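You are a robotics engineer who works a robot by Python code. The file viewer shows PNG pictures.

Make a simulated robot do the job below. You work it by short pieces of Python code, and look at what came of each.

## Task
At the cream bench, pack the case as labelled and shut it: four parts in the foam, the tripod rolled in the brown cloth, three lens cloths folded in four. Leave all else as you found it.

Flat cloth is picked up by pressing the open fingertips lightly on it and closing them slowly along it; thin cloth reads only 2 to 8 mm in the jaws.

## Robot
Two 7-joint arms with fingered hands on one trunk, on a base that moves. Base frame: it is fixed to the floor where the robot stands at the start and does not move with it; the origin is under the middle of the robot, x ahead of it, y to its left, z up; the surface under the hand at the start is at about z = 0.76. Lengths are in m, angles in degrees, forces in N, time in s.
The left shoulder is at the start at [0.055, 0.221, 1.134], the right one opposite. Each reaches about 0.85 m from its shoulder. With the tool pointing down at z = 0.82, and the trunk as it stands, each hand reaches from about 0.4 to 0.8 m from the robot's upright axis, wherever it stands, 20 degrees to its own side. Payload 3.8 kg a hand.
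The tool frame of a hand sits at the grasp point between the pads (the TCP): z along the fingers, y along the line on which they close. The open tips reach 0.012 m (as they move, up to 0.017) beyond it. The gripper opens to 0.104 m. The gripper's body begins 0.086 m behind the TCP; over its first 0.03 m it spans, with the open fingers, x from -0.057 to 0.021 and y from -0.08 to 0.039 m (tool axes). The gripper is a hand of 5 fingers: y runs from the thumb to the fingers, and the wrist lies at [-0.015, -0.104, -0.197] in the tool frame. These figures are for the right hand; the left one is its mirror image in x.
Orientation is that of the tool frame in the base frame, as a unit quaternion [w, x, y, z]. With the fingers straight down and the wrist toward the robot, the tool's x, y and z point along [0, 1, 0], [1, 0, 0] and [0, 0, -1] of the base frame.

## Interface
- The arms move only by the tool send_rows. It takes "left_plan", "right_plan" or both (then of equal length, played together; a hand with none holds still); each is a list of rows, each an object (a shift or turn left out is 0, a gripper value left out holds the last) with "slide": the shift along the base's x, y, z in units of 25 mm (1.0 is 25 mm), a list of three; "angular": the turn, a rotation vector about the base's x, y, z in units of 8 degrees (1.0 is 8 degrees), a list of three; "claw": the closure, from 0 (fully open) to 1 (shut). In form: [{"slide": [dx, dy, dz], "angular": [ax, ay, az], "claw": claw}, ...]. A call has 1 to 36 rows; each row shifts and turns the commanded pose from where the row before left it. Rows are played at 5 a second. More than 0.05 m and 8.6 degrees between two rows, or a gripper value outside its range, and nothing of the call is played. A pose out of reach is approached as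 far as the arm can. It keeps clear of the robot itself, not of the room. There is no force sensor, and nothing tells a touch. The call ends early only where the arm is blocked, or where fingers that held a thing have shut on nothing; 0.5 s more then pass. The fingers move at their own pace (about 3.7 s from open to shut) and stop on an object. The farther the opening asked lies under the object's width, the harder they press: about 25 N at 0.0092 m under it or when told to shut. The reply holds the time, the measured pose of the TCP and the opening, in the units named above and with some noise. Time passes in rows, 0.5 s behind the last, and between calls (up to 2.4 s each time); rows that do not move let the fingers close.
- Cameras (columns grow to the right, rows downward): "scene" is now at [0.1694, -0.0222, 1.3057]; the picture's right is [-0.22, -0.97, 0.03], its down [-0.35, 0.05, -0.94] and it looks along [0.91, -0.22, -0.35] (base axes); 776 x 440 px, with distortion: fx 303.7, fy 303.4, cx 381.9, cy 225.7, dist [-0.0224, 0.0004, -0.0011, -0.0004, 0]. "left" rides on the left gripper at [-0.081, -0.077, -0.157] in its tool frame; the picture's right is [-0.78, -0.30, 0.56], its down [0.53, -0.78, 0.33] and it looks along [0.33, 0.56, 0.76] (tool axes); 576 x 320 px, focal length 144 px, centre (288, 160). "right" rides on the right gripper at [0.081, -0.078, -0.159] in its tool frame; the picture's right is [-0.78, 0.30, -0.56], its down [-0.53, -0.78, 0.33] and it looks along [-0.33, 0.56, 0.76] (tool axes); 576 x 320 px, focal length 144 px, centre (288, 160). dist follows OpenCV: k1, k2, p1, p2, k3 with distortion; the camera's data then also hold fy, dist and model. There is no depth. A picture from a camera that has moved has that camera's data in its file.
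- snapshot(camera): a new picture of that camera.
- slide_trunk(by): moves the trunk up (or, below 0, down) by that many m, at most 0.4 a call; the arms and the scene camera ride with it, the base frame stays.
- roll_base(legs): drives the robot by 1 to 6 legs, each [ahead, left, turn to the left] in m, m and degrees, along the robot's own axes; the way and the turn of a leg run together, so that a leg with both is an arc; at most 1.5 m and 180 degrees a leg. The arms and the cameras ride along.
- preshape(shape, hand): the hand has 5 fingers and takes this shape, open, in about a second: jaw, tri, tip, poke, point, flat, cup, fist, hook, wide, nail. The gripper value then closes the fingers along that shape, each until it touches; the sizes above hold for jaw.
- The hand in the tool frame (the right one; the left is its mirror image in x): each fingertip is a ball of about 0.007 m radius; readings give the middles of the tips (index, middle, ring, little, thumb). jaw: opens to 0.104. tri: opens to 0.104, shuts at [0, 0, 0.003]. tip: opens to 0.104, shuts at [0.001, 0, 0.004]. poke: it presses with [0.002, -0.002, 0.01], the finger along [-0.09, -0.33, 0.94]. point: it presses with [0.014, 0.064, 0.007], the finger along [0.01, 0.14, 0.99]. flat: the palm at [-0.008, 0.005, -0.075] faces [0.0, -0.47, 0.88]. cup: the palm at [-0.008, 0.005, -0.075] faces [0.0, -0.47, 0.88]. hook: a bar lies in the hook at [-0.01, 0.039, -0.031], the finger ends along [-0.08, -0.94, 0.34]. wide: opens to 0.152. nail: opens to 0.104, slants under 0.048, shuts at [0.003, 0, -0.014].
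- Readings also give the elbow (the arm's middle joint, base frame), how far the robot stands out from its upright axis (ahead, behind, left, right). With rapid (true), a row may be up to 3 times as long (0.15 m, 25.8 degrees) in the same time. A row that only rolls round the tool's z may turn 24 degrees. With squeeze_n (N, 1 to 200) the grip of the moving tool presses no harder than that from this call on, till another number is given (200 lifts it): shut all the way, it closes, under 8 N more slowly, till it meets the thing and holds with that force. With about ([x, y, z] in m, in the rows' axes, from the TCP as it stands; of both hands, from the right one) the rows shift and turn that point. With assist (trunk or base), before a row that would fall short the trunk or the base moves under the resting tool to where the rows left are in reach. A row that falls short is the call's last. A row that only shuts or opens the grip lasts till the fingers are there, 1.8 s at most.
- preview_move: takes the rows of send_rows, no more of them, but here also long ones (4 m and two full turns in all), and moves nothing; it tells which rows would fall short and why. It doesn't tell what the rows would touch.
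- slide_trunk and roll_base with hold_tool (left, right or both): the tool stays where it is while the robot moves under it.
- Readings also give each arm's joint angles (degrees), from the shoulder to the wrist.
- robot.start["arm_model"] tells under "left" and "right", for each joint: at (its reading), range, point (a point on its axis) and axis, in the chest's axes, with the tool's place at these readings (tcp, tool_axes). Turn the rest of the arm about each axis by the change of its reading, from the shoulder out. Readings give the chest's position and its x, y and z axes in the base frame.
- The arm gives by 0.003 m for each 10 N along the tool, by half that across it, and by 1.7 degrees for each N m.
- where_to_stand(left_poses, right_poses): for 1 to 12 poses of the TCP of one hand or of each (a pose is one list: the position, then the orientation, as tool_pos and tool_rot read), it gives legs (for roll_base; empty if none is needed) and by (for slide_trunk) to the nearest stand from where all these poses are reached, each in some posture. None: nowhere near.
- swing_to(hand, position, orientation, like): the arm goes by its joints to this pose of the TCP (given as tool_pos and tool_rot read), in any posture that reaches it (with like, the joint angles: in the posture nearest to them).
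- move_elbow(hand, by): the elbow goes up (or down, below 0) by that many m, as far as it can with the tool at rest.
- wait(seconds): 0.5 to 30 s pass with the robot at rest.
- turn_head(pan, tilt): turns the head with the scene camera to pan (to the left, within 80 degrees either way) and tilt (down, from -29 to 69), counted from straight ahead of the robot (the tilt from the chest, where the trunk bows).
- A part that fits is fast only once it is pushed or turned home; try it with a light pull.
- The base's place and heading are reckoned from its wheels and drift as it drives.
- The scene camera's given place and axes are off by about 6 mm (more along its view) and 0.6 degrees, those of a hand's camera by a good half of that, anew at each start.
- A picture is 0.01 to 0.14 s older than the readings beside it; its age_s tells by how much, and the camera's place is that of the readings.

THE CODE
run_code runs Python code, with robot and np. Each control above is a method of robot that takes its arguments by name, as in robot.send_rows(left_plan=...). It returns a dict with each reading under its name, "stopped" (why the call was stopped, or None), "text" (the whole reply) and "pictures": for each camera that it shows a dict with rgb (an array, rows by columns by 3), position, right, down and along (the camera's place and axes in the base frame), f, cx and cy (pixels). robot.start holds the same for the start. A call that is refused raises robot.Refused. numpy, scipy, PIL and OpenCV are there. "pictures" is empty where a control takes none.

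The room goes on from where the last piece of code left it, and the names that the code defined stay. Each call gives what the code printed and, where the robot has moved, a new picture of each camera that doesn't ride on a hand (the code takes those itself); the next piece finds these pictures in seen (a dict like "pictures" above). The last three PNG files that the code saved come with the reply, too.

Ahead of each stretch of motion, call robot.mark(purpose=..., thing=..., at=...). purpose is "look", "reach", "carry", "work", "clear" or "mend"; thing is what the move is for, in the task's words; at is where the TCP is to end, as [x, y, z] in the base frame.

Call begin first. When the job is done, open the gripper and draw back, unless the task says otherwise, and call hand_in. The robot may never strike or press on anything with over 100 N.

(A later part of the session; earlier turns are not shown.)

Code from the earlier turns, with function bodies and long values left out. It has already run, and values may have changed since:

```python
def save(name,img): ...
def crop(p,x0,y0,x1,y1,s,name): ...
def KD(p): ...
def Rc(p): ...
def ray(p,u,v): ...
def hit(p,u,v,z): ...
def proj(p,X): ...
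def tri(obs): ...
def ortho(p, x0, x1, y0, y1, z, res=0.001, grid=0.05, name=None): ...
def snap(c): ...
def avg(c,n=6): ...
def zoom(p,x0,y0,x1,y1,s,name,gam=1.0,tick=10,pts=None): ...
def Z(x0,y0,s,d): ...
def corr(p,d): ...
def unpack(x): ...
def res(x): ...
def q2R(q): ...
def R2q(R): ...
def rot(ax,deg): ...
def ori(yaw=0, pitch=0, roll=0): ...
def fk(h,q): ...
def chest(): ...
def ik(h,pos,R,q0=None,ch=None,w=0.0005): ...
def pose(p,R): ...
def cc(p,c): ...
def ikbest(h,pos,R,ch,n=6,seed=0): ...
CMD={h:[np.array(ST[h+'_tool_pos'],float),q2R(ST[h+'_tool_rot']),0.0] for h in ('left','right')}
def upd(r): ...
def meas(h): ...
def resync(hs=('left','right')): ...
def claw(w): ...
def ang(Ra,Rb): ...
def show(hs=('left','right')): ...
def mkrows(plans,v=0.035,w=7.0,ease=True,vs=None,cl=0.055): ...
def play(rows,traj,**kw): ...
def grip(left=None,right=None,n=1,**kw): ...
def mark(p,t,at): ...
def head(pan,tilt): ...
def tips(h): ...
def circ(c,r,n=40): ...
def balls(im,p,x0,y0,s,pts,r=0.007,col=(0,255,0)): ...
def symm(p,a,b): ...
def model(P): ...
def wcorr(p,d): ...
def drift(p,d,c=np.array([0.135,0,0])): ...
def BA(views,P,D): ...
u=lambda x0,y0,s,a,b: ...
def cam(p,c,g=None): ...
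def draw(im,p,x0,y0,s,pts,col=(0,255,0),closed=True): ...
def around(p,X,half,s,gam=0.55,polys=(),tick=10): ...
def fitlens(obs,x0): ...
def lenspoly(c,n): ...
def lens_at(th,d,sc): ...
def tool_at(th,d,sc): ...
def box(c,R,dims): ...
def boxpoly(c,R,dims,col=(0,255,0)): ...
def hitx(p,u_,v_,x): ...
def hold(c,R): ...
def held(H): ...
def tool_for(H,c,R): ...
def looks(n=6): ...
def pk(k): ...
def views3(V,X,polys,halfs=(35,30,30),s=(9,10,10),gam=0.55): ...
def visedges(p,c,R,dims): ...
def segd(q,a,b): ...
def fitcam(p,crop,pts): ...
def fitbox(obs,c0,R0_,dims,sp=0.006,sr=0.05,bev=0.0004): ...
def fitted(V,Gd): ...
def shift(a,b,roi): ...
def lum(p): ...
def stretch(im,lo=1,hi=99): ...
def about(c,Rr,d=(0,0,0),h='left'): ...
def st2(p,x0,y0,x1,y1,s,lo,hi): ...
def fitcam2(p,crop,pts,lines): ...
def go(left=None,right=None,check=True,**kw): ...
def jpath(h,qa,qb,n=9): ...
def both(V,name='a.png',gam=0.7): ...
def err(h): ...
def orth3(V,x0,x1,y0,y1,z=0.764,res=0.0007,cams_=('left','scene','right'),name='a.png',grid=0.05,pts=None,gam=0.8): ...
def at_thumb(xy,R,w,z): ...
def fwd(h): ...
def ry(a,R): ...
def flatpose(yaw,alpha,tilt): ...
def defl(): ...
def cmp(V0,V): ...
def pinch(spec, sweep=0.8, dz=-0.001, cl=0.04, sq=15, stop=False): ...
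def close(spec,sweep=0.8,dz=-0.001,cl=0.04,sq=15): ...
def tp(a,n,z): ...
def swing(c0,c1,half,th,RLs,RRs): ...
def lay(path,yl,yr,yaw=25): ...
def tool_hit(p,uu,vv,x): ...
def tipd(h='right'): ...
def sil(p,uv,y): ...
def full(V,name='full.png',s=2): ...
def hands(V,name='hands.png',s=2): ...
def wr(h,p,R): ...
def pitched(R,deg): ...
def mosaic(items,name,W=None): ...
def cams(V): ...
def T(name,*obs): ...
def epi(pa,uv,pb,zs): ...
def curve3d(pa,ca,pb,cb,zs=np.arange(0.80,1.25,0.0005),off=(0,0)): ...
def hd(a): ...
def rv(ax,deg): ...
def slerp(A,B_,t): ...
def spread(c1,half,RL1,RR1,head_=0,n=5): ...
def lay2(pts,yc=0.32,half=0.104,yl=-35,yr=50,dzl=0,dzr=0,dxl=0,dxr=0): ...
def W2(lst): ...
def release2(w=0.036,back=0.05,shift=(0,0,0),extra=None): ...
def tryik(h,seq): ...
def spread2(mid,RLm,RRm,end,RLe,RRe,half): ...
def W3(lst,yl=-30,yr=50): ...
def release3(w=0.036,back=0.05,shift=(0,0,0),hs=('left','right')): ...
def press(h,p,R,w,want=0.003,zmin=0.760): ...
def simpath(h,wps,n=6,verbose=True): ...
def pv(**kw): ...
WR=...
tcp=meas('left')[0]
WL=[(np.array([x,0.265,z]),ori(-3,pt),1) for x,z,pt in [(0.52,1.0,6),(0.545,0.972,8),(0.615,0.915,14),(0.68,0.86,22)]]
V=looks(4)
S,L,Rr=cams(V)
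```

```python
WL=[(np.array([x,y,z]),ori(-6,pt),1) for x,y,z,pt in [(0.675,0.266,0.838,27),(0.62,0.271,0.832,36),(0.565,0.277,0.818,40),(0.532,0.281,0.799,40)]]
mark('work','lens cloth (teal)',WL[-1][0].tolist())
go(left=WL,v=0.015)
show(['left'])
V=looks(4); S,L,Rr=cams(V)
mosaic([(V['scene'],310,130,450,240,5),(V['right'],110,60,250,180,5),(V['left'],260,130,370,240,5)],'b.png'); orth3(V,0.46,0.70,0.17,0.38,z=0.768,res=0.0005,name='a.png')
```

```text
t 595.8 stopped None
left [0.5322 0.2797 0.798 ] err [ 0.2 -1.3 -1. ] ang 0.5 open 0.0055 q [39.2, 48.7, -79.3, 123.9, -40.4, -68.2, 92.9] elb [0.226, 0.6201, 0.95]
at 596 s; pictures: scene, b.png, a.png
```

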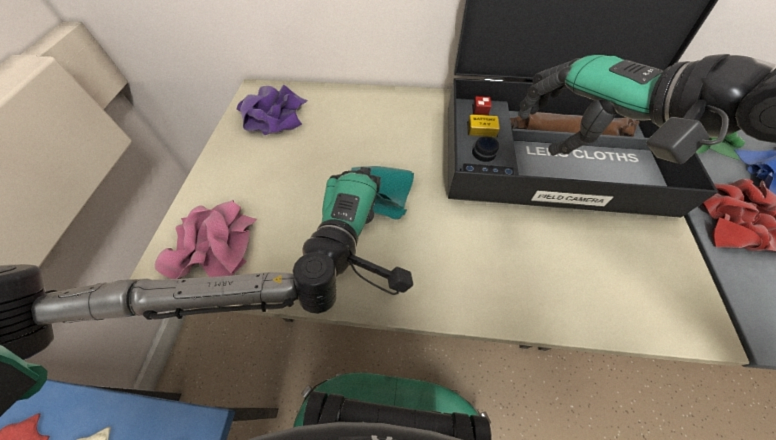

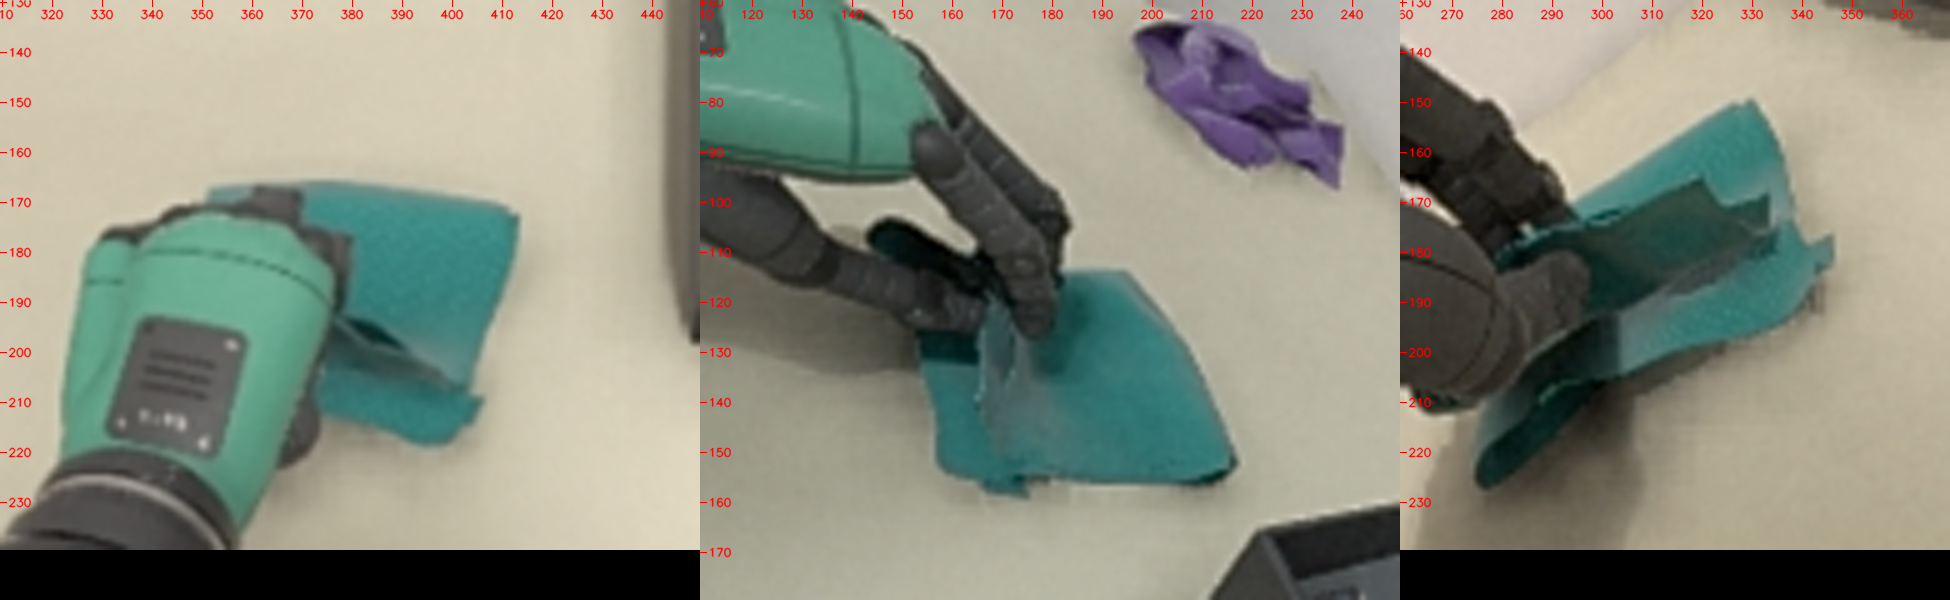

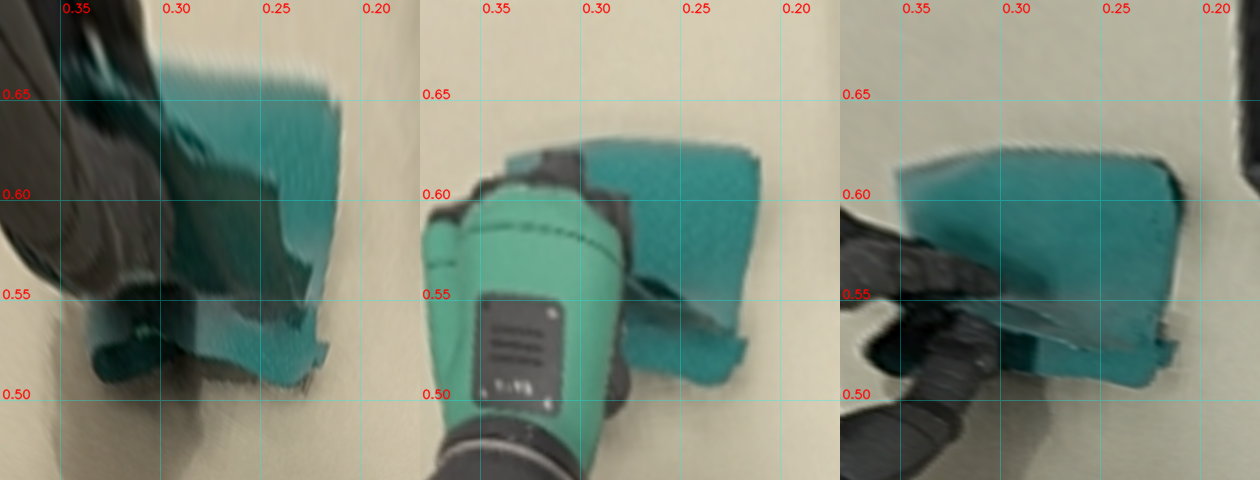

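```python
V=looks(8); S,L,Rr=cams(V)
zoom(V['right'],130,90,230,170,10,'a.png',0.55,5); zoom(V['left'],265,140,355,235,9,'b.png',0.55,5)
T('tube top end',(Rr,144,106),(L,276,225))
T('kink',(Rr,195,113.5),(S,351.5,167.5))
T('fold right',(Rr,217,152),(S,413,172),(L,329,150))
T('top inner',(L,320,165.5),(Rr,165.5,138))
T('top outer',(L,333,168.5),(Rr,169,151))
```

```text
tube top end [0.5089 0.3316 0.7784] [[0.3, 4.2], [-6.1, -1.4]]
kink [0.6028 0.3316 0.7871] [[0.1, -0.1], [0.0, 0.2]]
fold right [0.612  0.2117 0.7802] [[-0.0, -0.1], [-0.3, -0.1], [0.4, -0.1]]
top inner [0.5135 0.2323 0.807 ] [[-0.6, -0.1], [-0.1, 0.4]]
top outer [0.5188 0.2201 0.7895] [[2.7, 0.5], [0.4, -1.6]]
at 596 s; pictures: a.png, b.png
```

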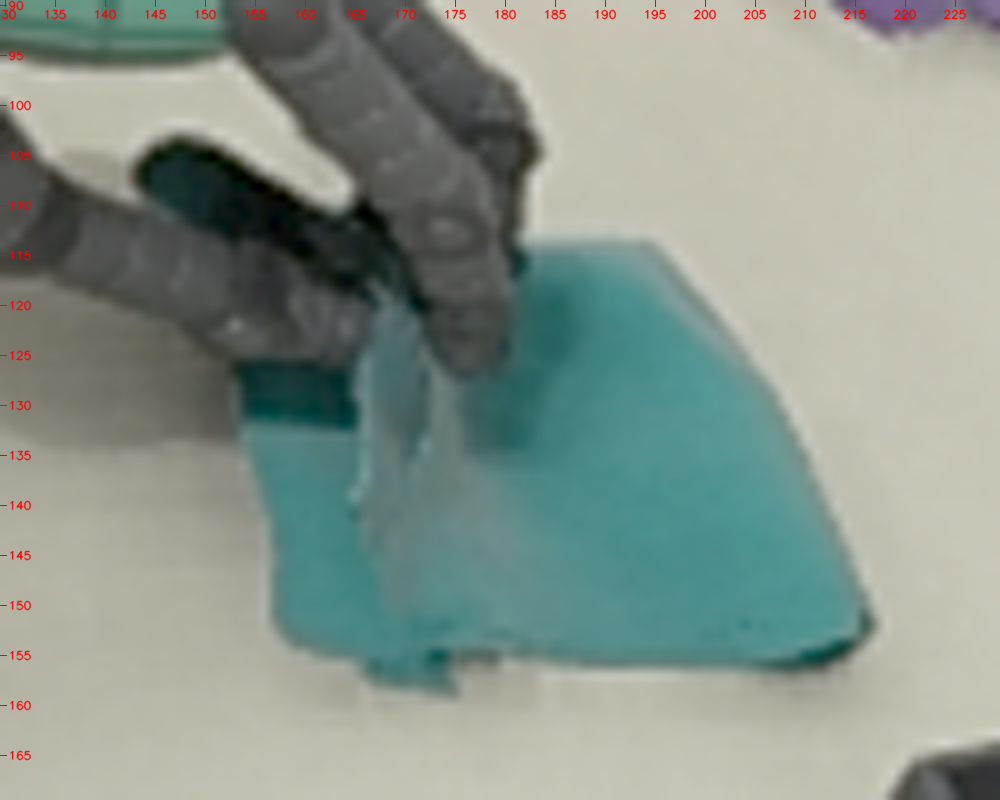

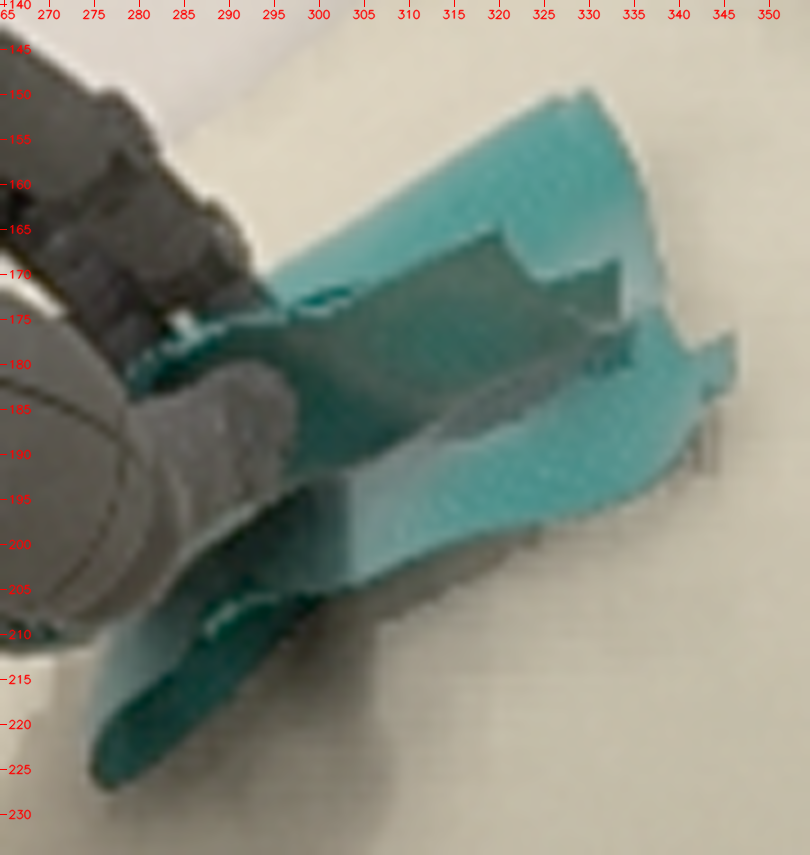

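```python
go(left=[(np.array([0.551,0.280,0.803]),ori(-11,49),1)],v=0.008)
show(['left'])
V=looks(6); S,L,Rr=cams(V)
mosaic([(V['scene'],310,130,450,240,5),(V['right'],130,80,240,170,6),(V['left'],260,130,370,240,5)],'b.png'); orth3(V,0.46,0.70,0.17,0.38,z=0.768,res=0.0005,name='a.png')
```

```text
t 597.0 stopped None
left [0.551  0.2783 0.8017] err [ 0.  -1.7 -1.3] ang 0.5 open 0.0055 q [38.9, 49.9, -80.1, 118.4, -54.1, -60.3, 102.8] elb [0.222, 0.625, 0.9531]
at 597 s; pictures: scene, b.png, a.png
```

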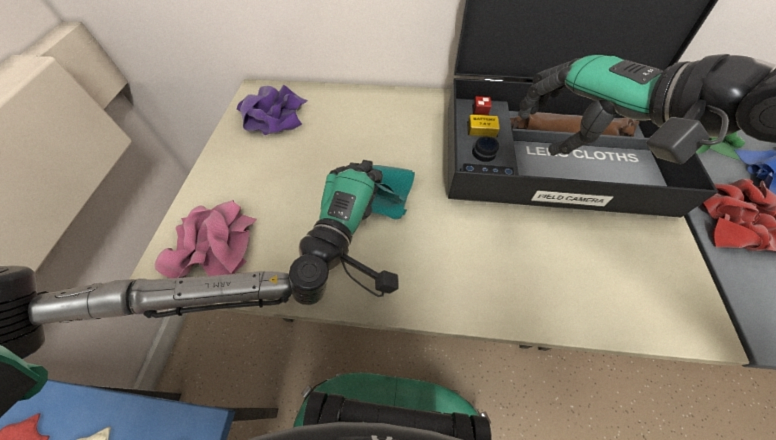

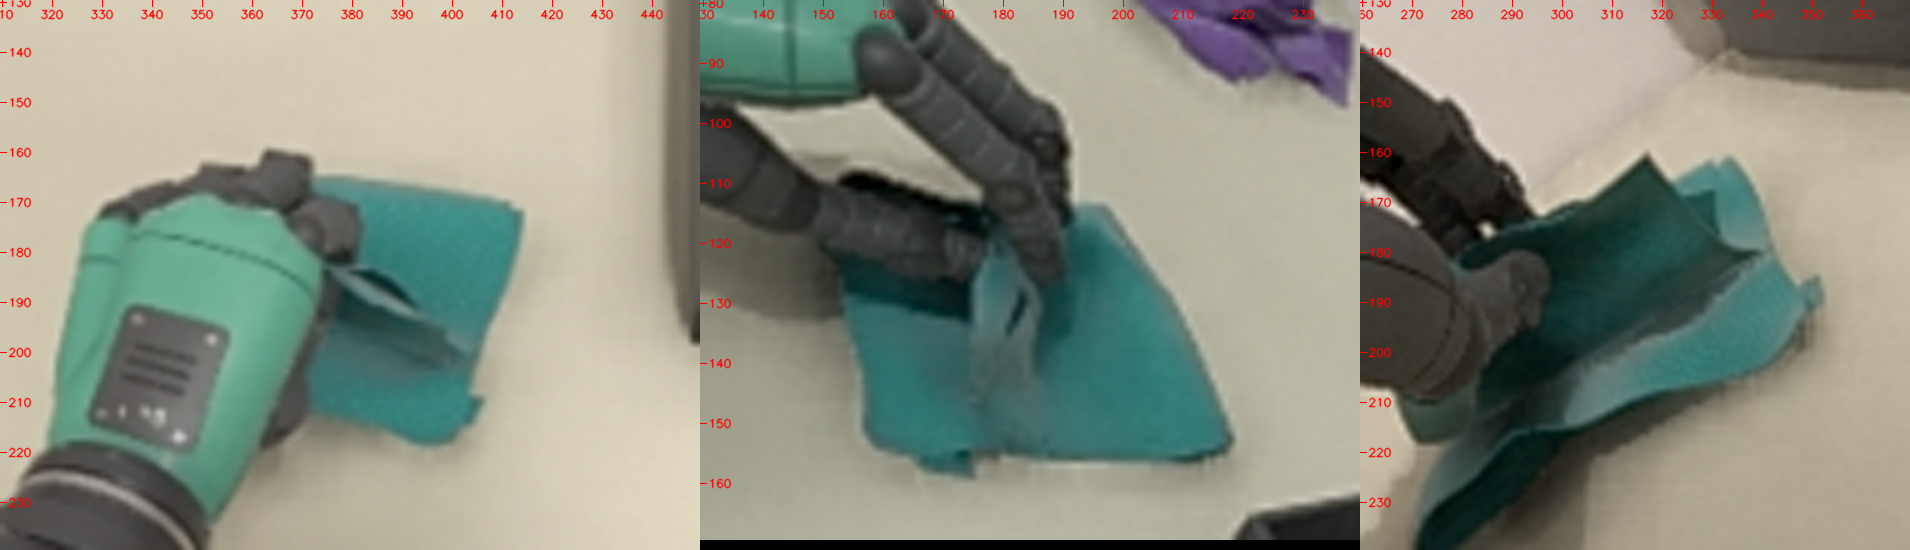

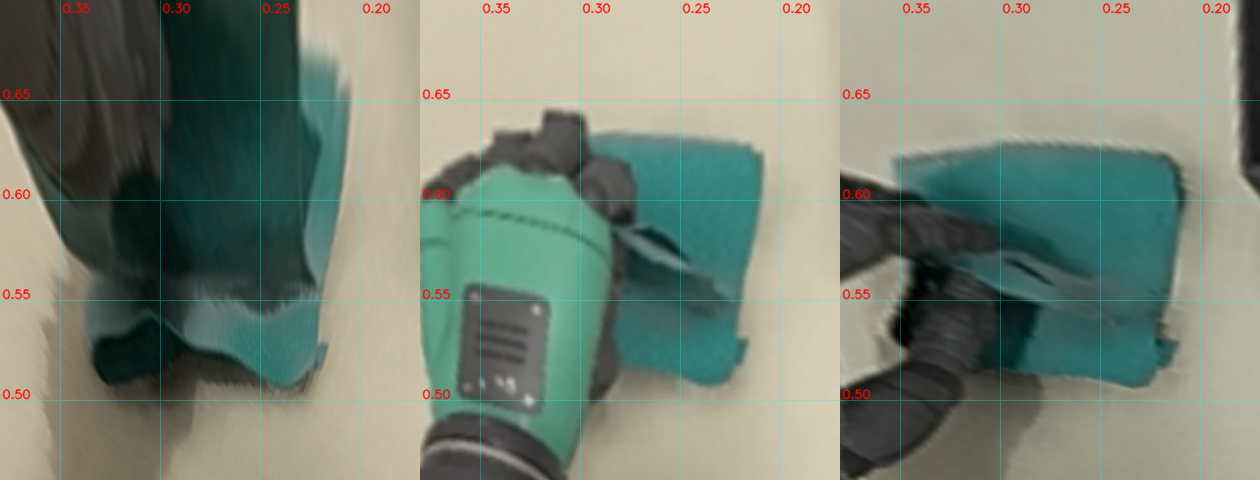

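```python
Rl=ori(-7,47)
go(left=[(np.array([0.526,0.281,0.795]),Rl,1)],v=0.01)
Wd=release3(w=0.03,hs=('left',),back=0.045)
mark('clear','lens cloth (teal)',Wd['left'][-1][0].tolist())
p1=Wd['left'][0][0]
Wl=[(p1,Rl,claw(0.03)),(p1+[-0.028,0.003,0.003],Rl,claw(0.032)),(p1+[-0.03,0.05,0.06],ori(-15,36),claw(0.036)),(np.array([0.505,0.44,0.89]),ori(-35,22),claw(0.04))]
go(left=Wl,v=0.018,cl=0.06)
show(['left'])
V=looks(6); S,L,Rr=cams(V)
mosaic([(V['scene'],320,145,440,245,6),(V['right'],120,80,240,180,6),(V['left'],320,60,440,180,5)],'b.png'); orth3(V,0.46,0.68,0.17,0.38,z=0.770,res=0.0005,name='a.png')
```

```text
t 602.2 stopped None
left [0.5054 0.4388 0.8893] err [ 0.4 -1.2 -0.7] ang 0.5 open 0.0371 q [30.2, 100.0, -44.8, 132.4, 57.4, -8.7, 25.1] elb [0.121, 0.7112, 1.1689]
at 602 s; pictures: scene, a.png
```

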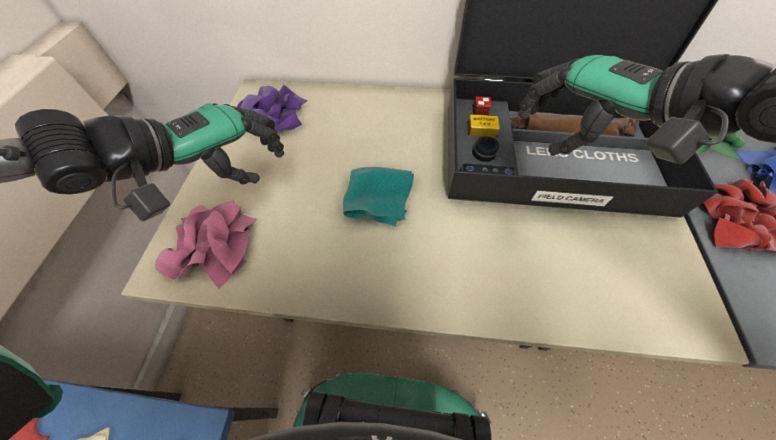

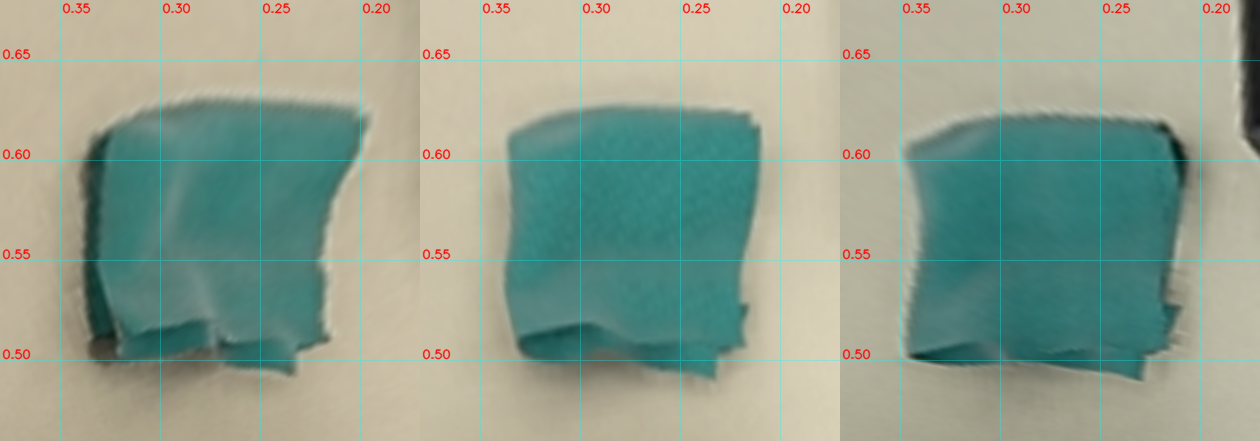

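```python
R=ori(-1,-2); w=0.04
p=at_thumb((0.583,0.276),R,w,0.768)
mark('reach','lens cloth (teal)',p.tolist())
go(right=[(p+[-0.01,-0.06,0.10],ori(12,5),claw(w)),(p+[0,0,0.035],R,claw(w))],v=0.03,w=8)
show(['right']); print(tips('right').round(4))
V=looks(5); S,L,Rr=cams(V)
mosaic([(V['right'],215,130,335,250,7),(V['left'],320,60,440,180,6)],'b.png'); orth3(V,0.46,0.68,0.17,0.38,z=0.775,res=0.0005,name='a.png')
```

```text
t 604.7 stopped None
right [0.6101 0.2751 0.8029] err [ 0.1 -0.4 -0.1] ang 0.3 open 0.0398 q [59.3, 4.9, -64.0, 82.8, 15.3, -86.1, 62.6] elb [0.3491, -0.0198, 0.956]
[[0.6379 0.2814 0.798 ]
 [0.6381 0.2638 0.7982]
 [0.6376 0.2461 0.8022]
 [0.6388 0.2312 0.8139]
 [0.5816 0.276  0.8011]]
at 605 s; pictures: scene, b.png, a.png
```

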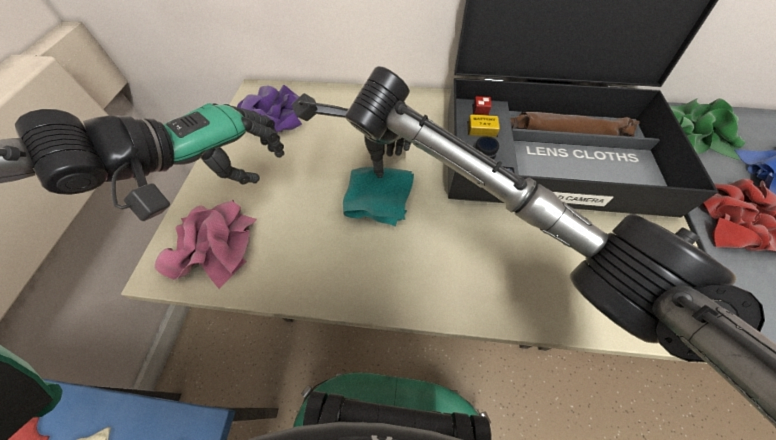

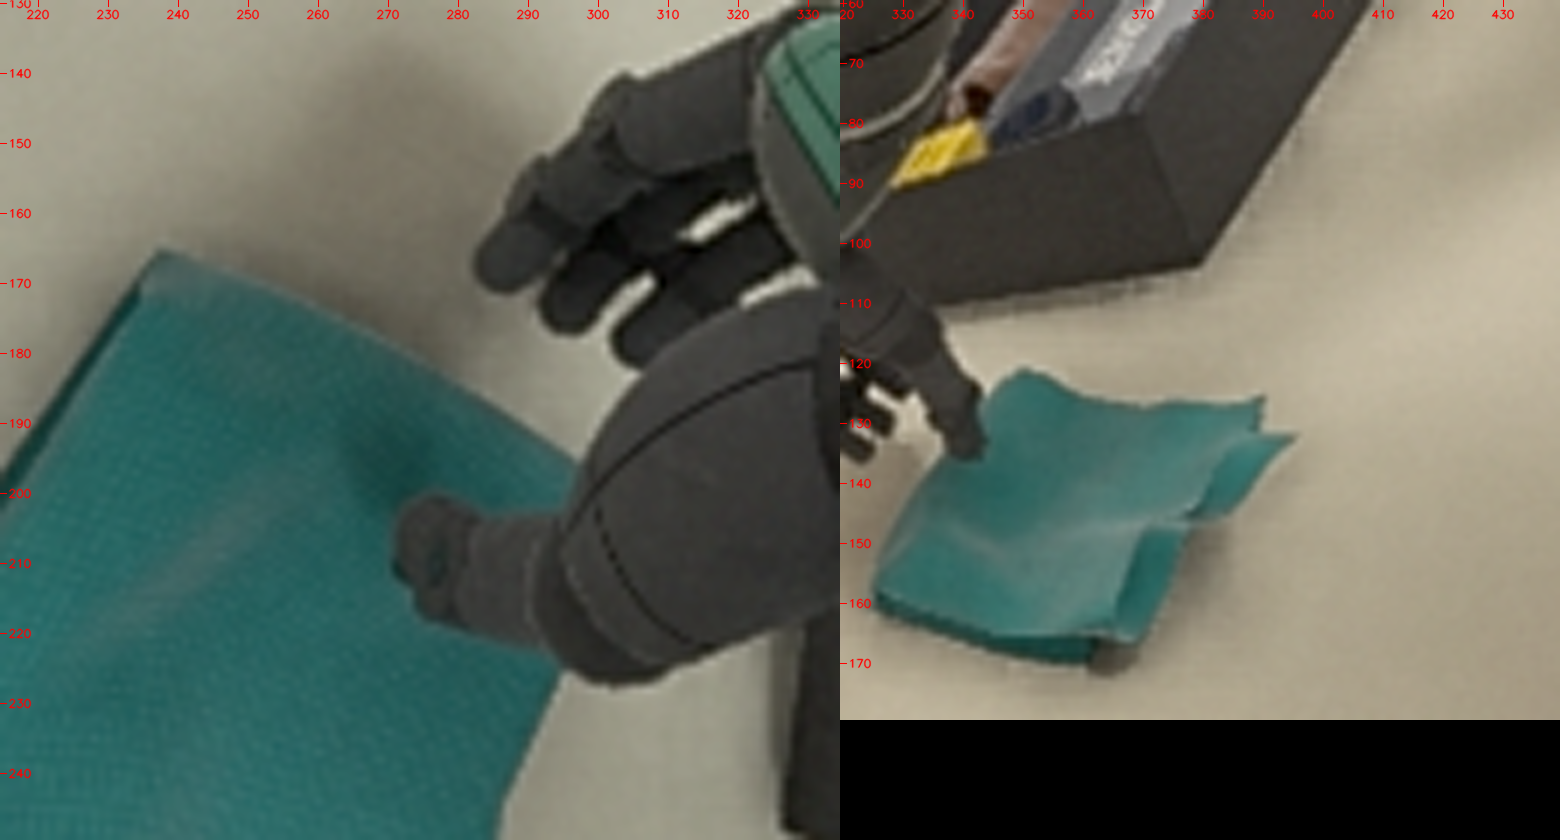

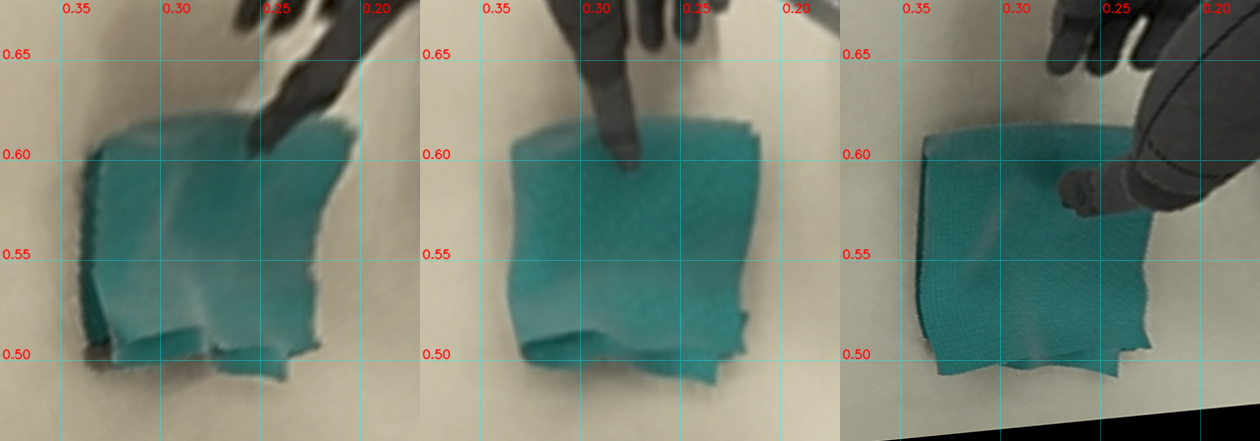

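```python
p=at_thumb((0.586,0.274),R,w,0.767)
p=press('right',p,R,w)
print(tips('right').round(4))
close({'right':(p,R,w)},sweep=-0.9,dz=0.0,cl=0.04)
V=looks(5); S,L,Rr=cams(V)
mosaic([(V['right'],215,130,335,250,7),(V['left'],310,80,410,180,7)],'b.png'); orth3(V,0.46,0.68,0.17,0.38,z=0.772,res=0.0005,name='a.png')
```

```text
z 0.767 err 3.4
[[0.6402 0.2795 0.7653]
 [0.6401 0.2622 0.7654]
 [0.6411 0.2447 0.7696]
 [0.6423 0.2298 0.7812]
 [0.5851 0.2746 0.7687]]
t 609.3 stopped None
right [0.5962 0.2737 0.7699] err [ 1.2 -0.1  2.9] ang 0.3 open 0.0094 q [55.4, 5.9, -65.4, 83.5, 12.5, -83.6, 64.3] elb [0.3359, -0.025, 0.9401]
at 609 s; pictures: scene, b.png, a.png
```

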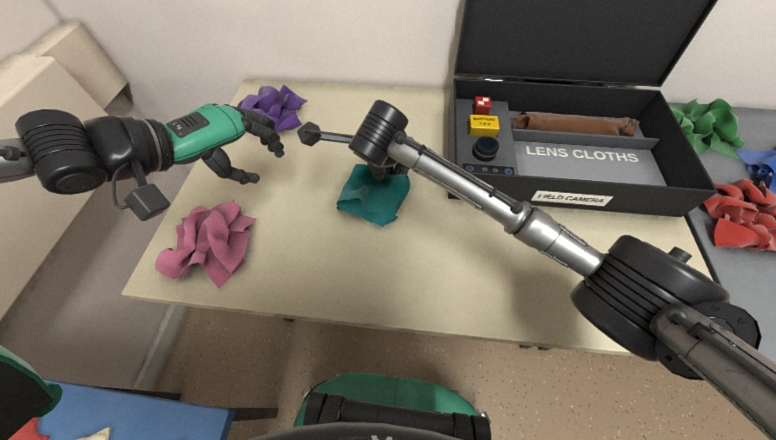

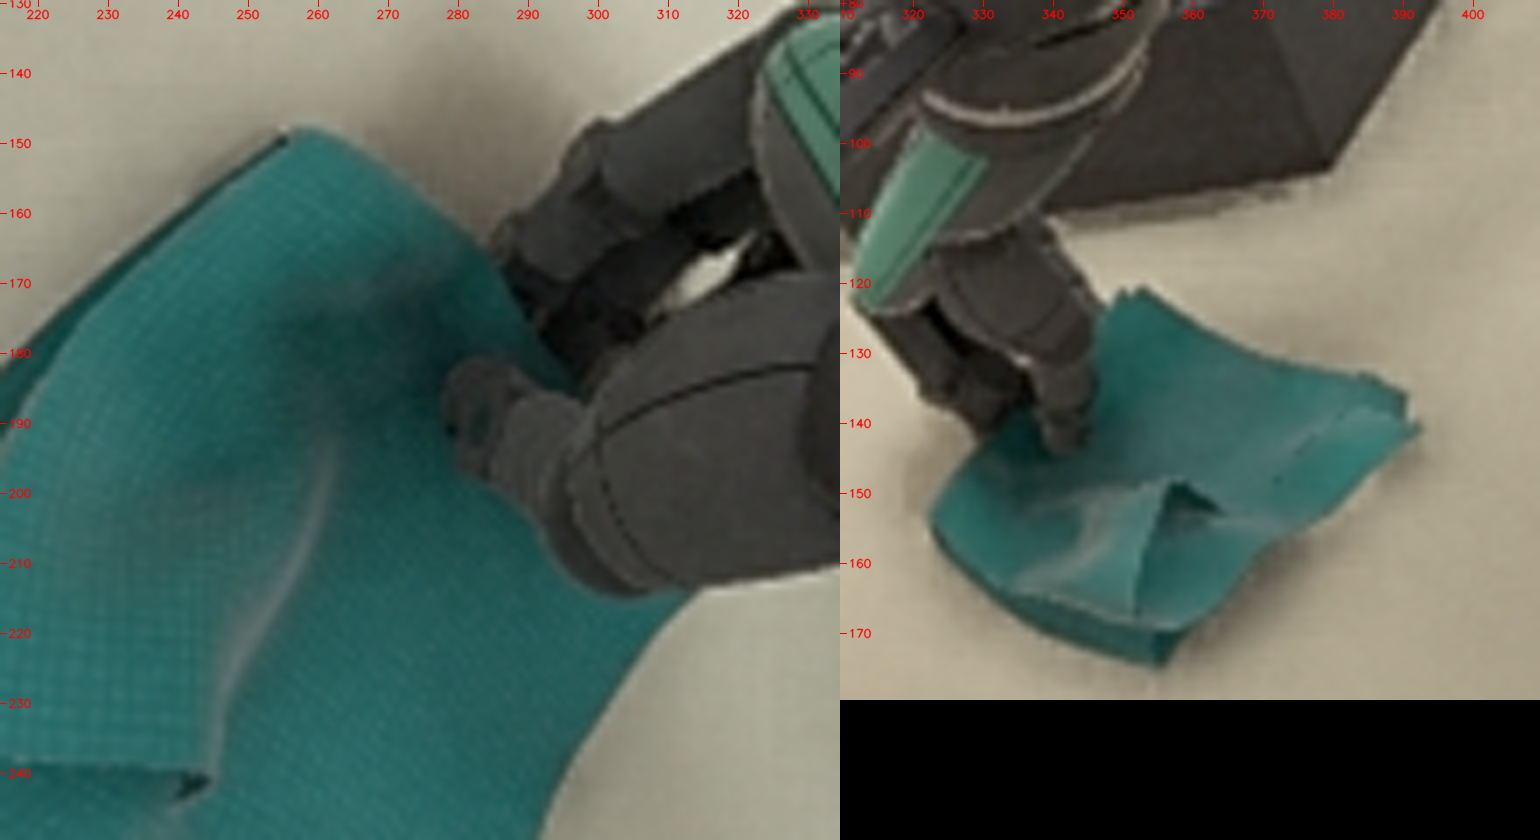

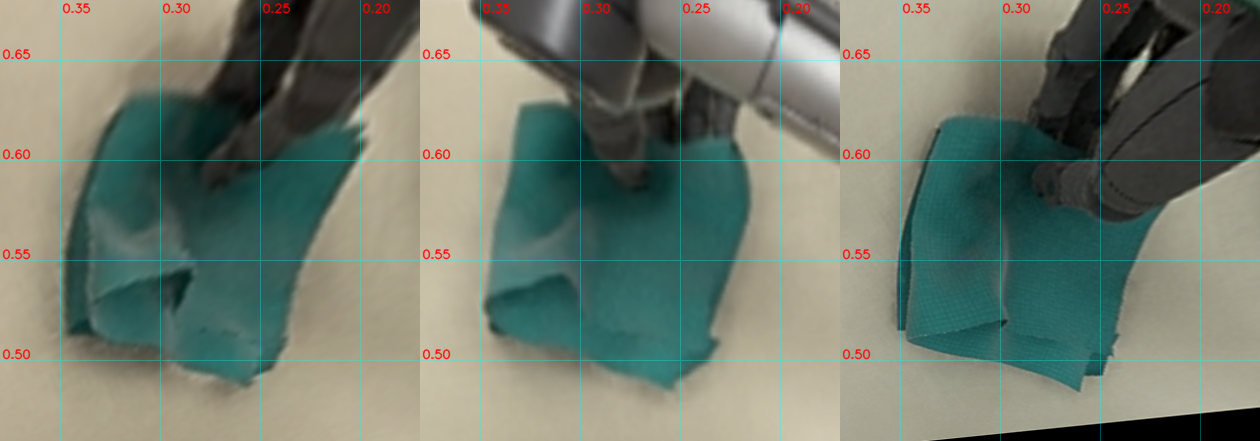

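```python
pc=CMD['right'][0].copy()
mark('carry','lens cloth (teal)',[0.69,-0.205,0.785])
go(right=[(pc+[0,0,0.035],ori(0,-3),1),(np.array([0.575,0.25,0.88]),ori(2,-4),1)],v=0.018)
show(['right'])
V=looks(4); S,L,Rr=cams(V)
mosaic([(V['right'],215,140,335,280,6),(V['left'],310,30,430,150,6),(V['scene'],330,100,440,210,6)],'b.png')
```

```text
t 611.5 stopped None
right [0.5756 0.2493 0.8797] err [ 0.6 -0.7 -0.3] ang 0.1 open 0.0094 q [62.9, 10.9, -60.0, 98.1, 24.3, -98.1, 60.1] elb [0.3599, -0.0519, 0.9729]
at 612 s; pictures: scene
```

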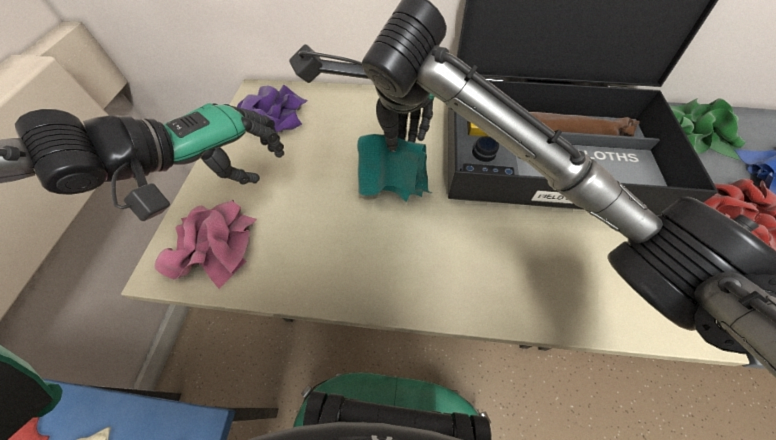

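```python
V=looks(5); S,L,Rr=cams(V)
mosaic([(V['right'],215,140,335,280,5),(V['left'],310,30,430,150,5),(V['scene'],335,110,445,215,6)],'b.png')
```

```text
at 612 s; pictures: b.png
```

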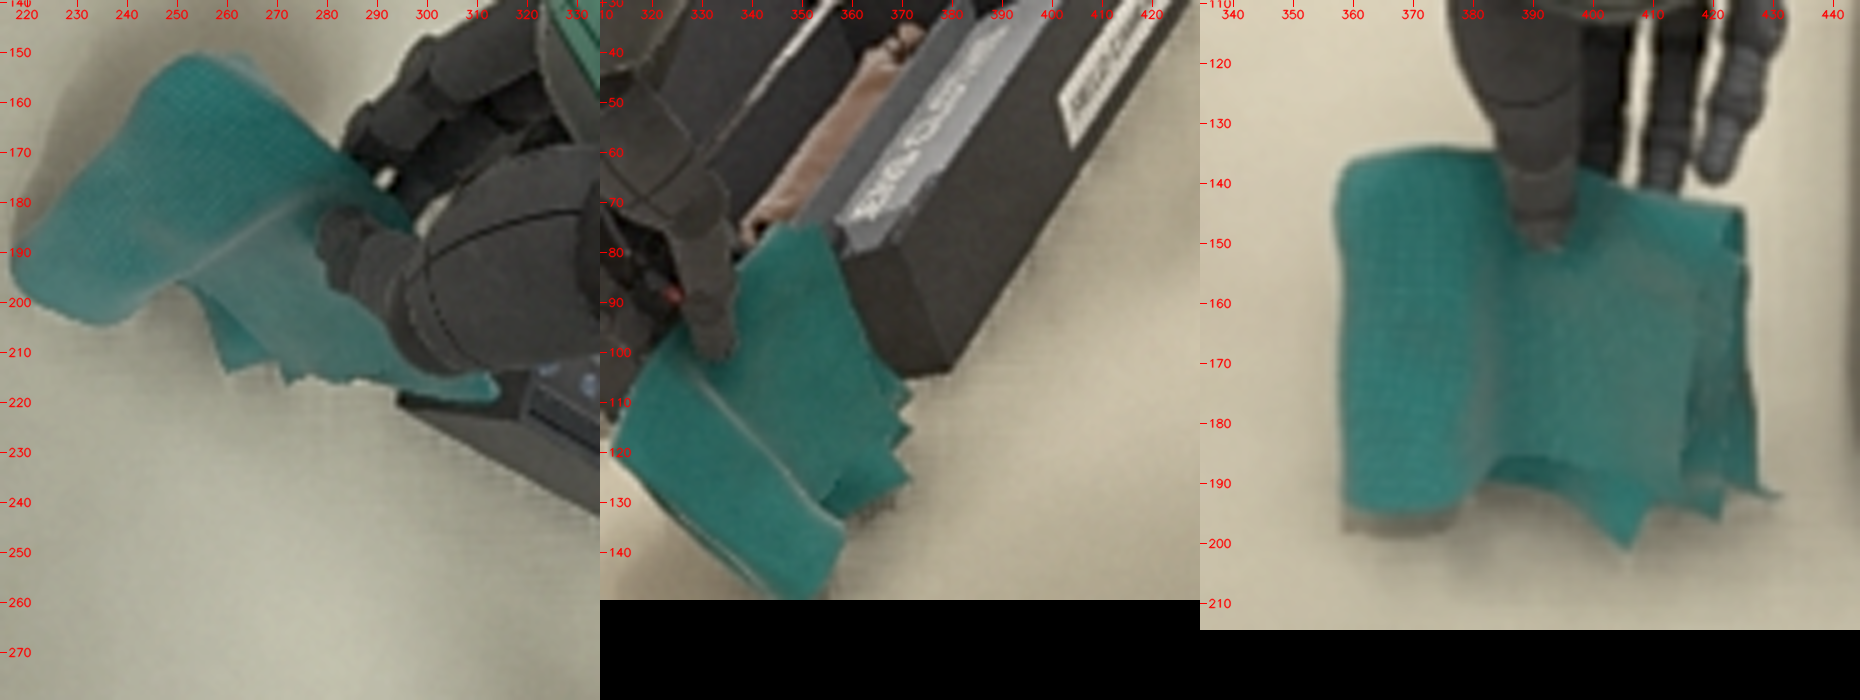

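```python
Rq=ori(0,-3)
yc=-0.205
go(right=[(np.array([0.535,0.10,0.905]),ori(2,0),1),(np.array([0.535,-0.12,0.905]),ori(1,0),1),(np.array([0.56,yc,0.895]),Rq,1),(np.array([0.625,yc,0.875]),Rq,1),(np.array([0.665,yc,0.832]),Rq,1),(np.array([0.688,yc,0.795]),Rq,1)],v=0.025,vs=None)
show(['right'])
V=looks(4); S,L,Rr=cams(V)
mosaic([(V['right'],190,120,370,300,5),(V['scene'],560,100,720,220,6)],'b.png')
```

```text
t 618.2 stopped None
right [ 0.6884 -0.2049  0.7944] err [ 0.4  0.1 -0.6] ang 0.1 open 0.009 q [49.3, 49.5, -33.5, 72.4, 53.1, -59.7, 7.6] elb [0.2661, -0.2329, 0.994]
at 618 s; pictures: scene, b.png
```

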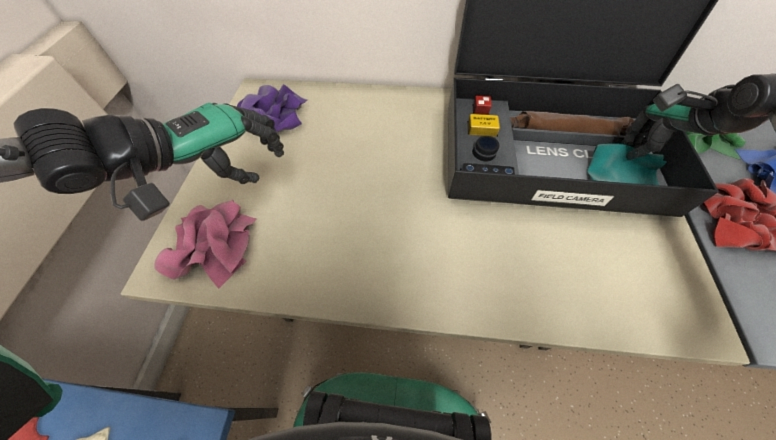

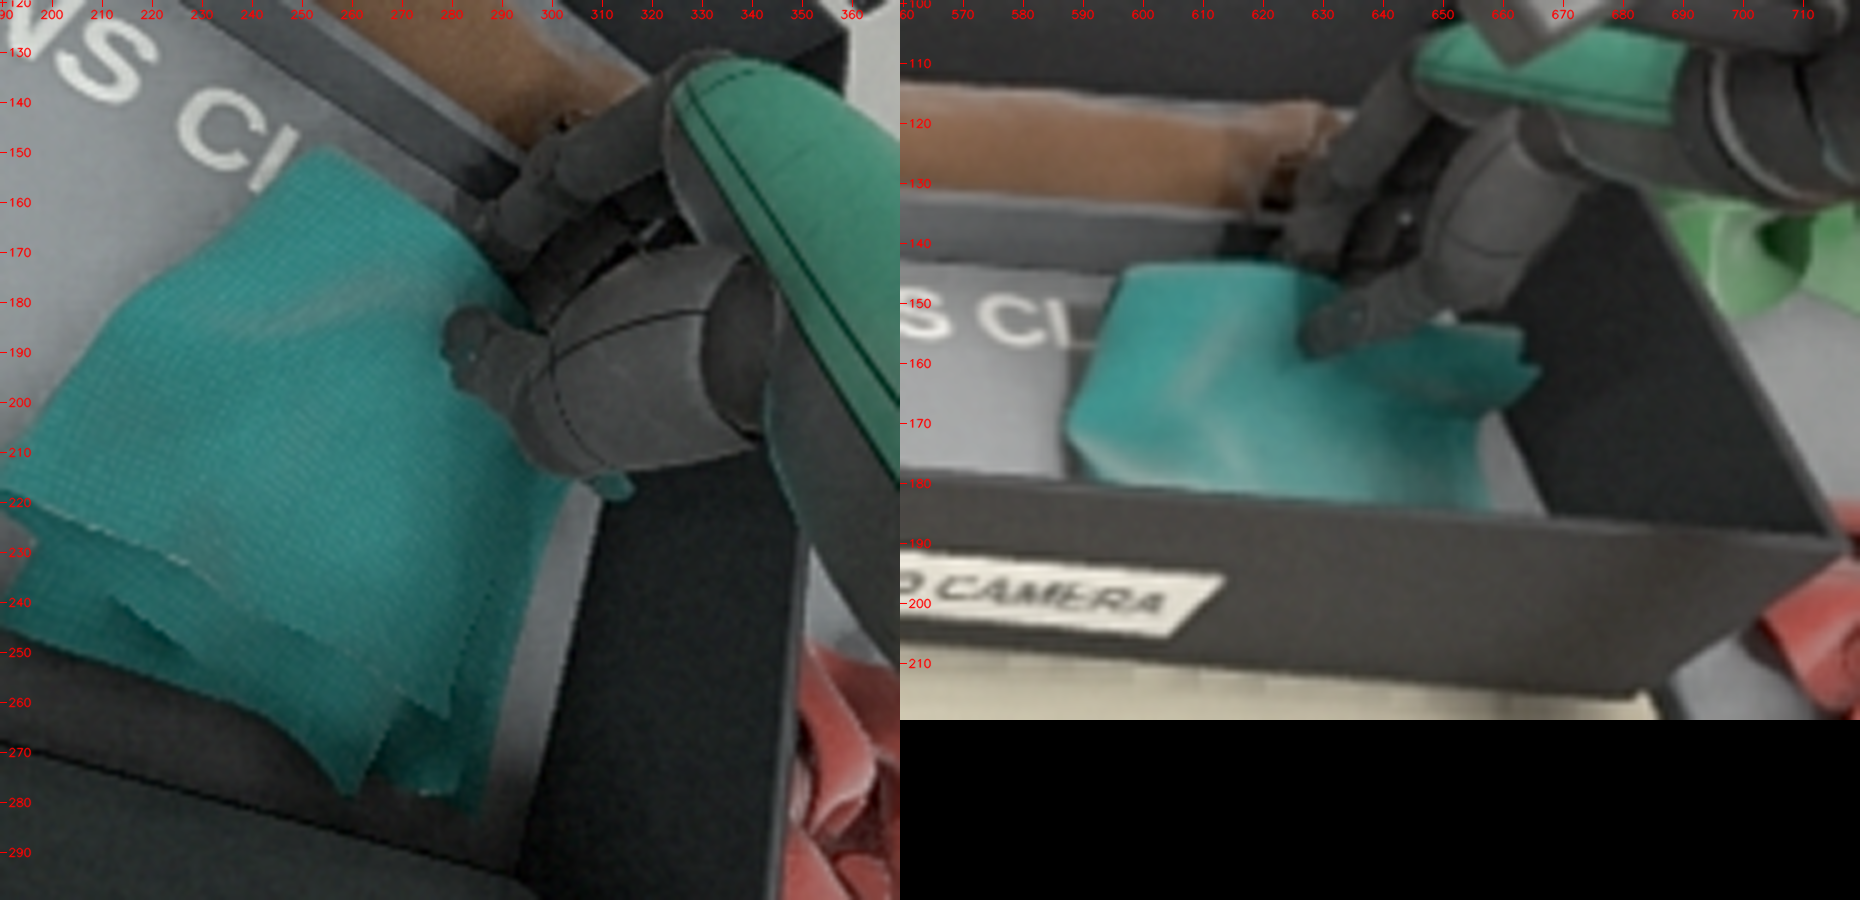

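```python
pc=np.array([0.691,-0.206,0.784])
go(right=[(pc,Rq,1)],v=0.008)
mark('clear','lens cloth (teal)',[0.66,-0.17,0.90])
go(right=[(pc+[0.004,0,0.004],Rq,claw(0.022)),(pc+[0.004,0,0.03],Rq,claw(0.036)),(np.array([0.66,-0.175,0.895]),ori(8,6),claw(0.04))],v=0.016,cl=0.06)
show(['right'])
V=looks(5); S,L,Rr=cams(V)
mosaic([(V['right'],200,130,340,290,6),(V['scene'],560,100,720,220,6)],'b.png'); orth3(V,0.56,0.78,-0.31,-0.10,z=0.778,res=0.0005,name='a.png',cams_=('scene','right'))
```

```text
t 621.9 stopped None
right [ 0.6605 -0.1745  0.8949] err [ 0.5  0.5 -0.1] ang 0.4 open 0.0374 q [43.4, 62.4, -27.3, 94.7, 60.6, -58.9, 10.2] elb [0.221, -0.275, 1.026]
at 622 s; pictures: scene, b.png, a.png
```

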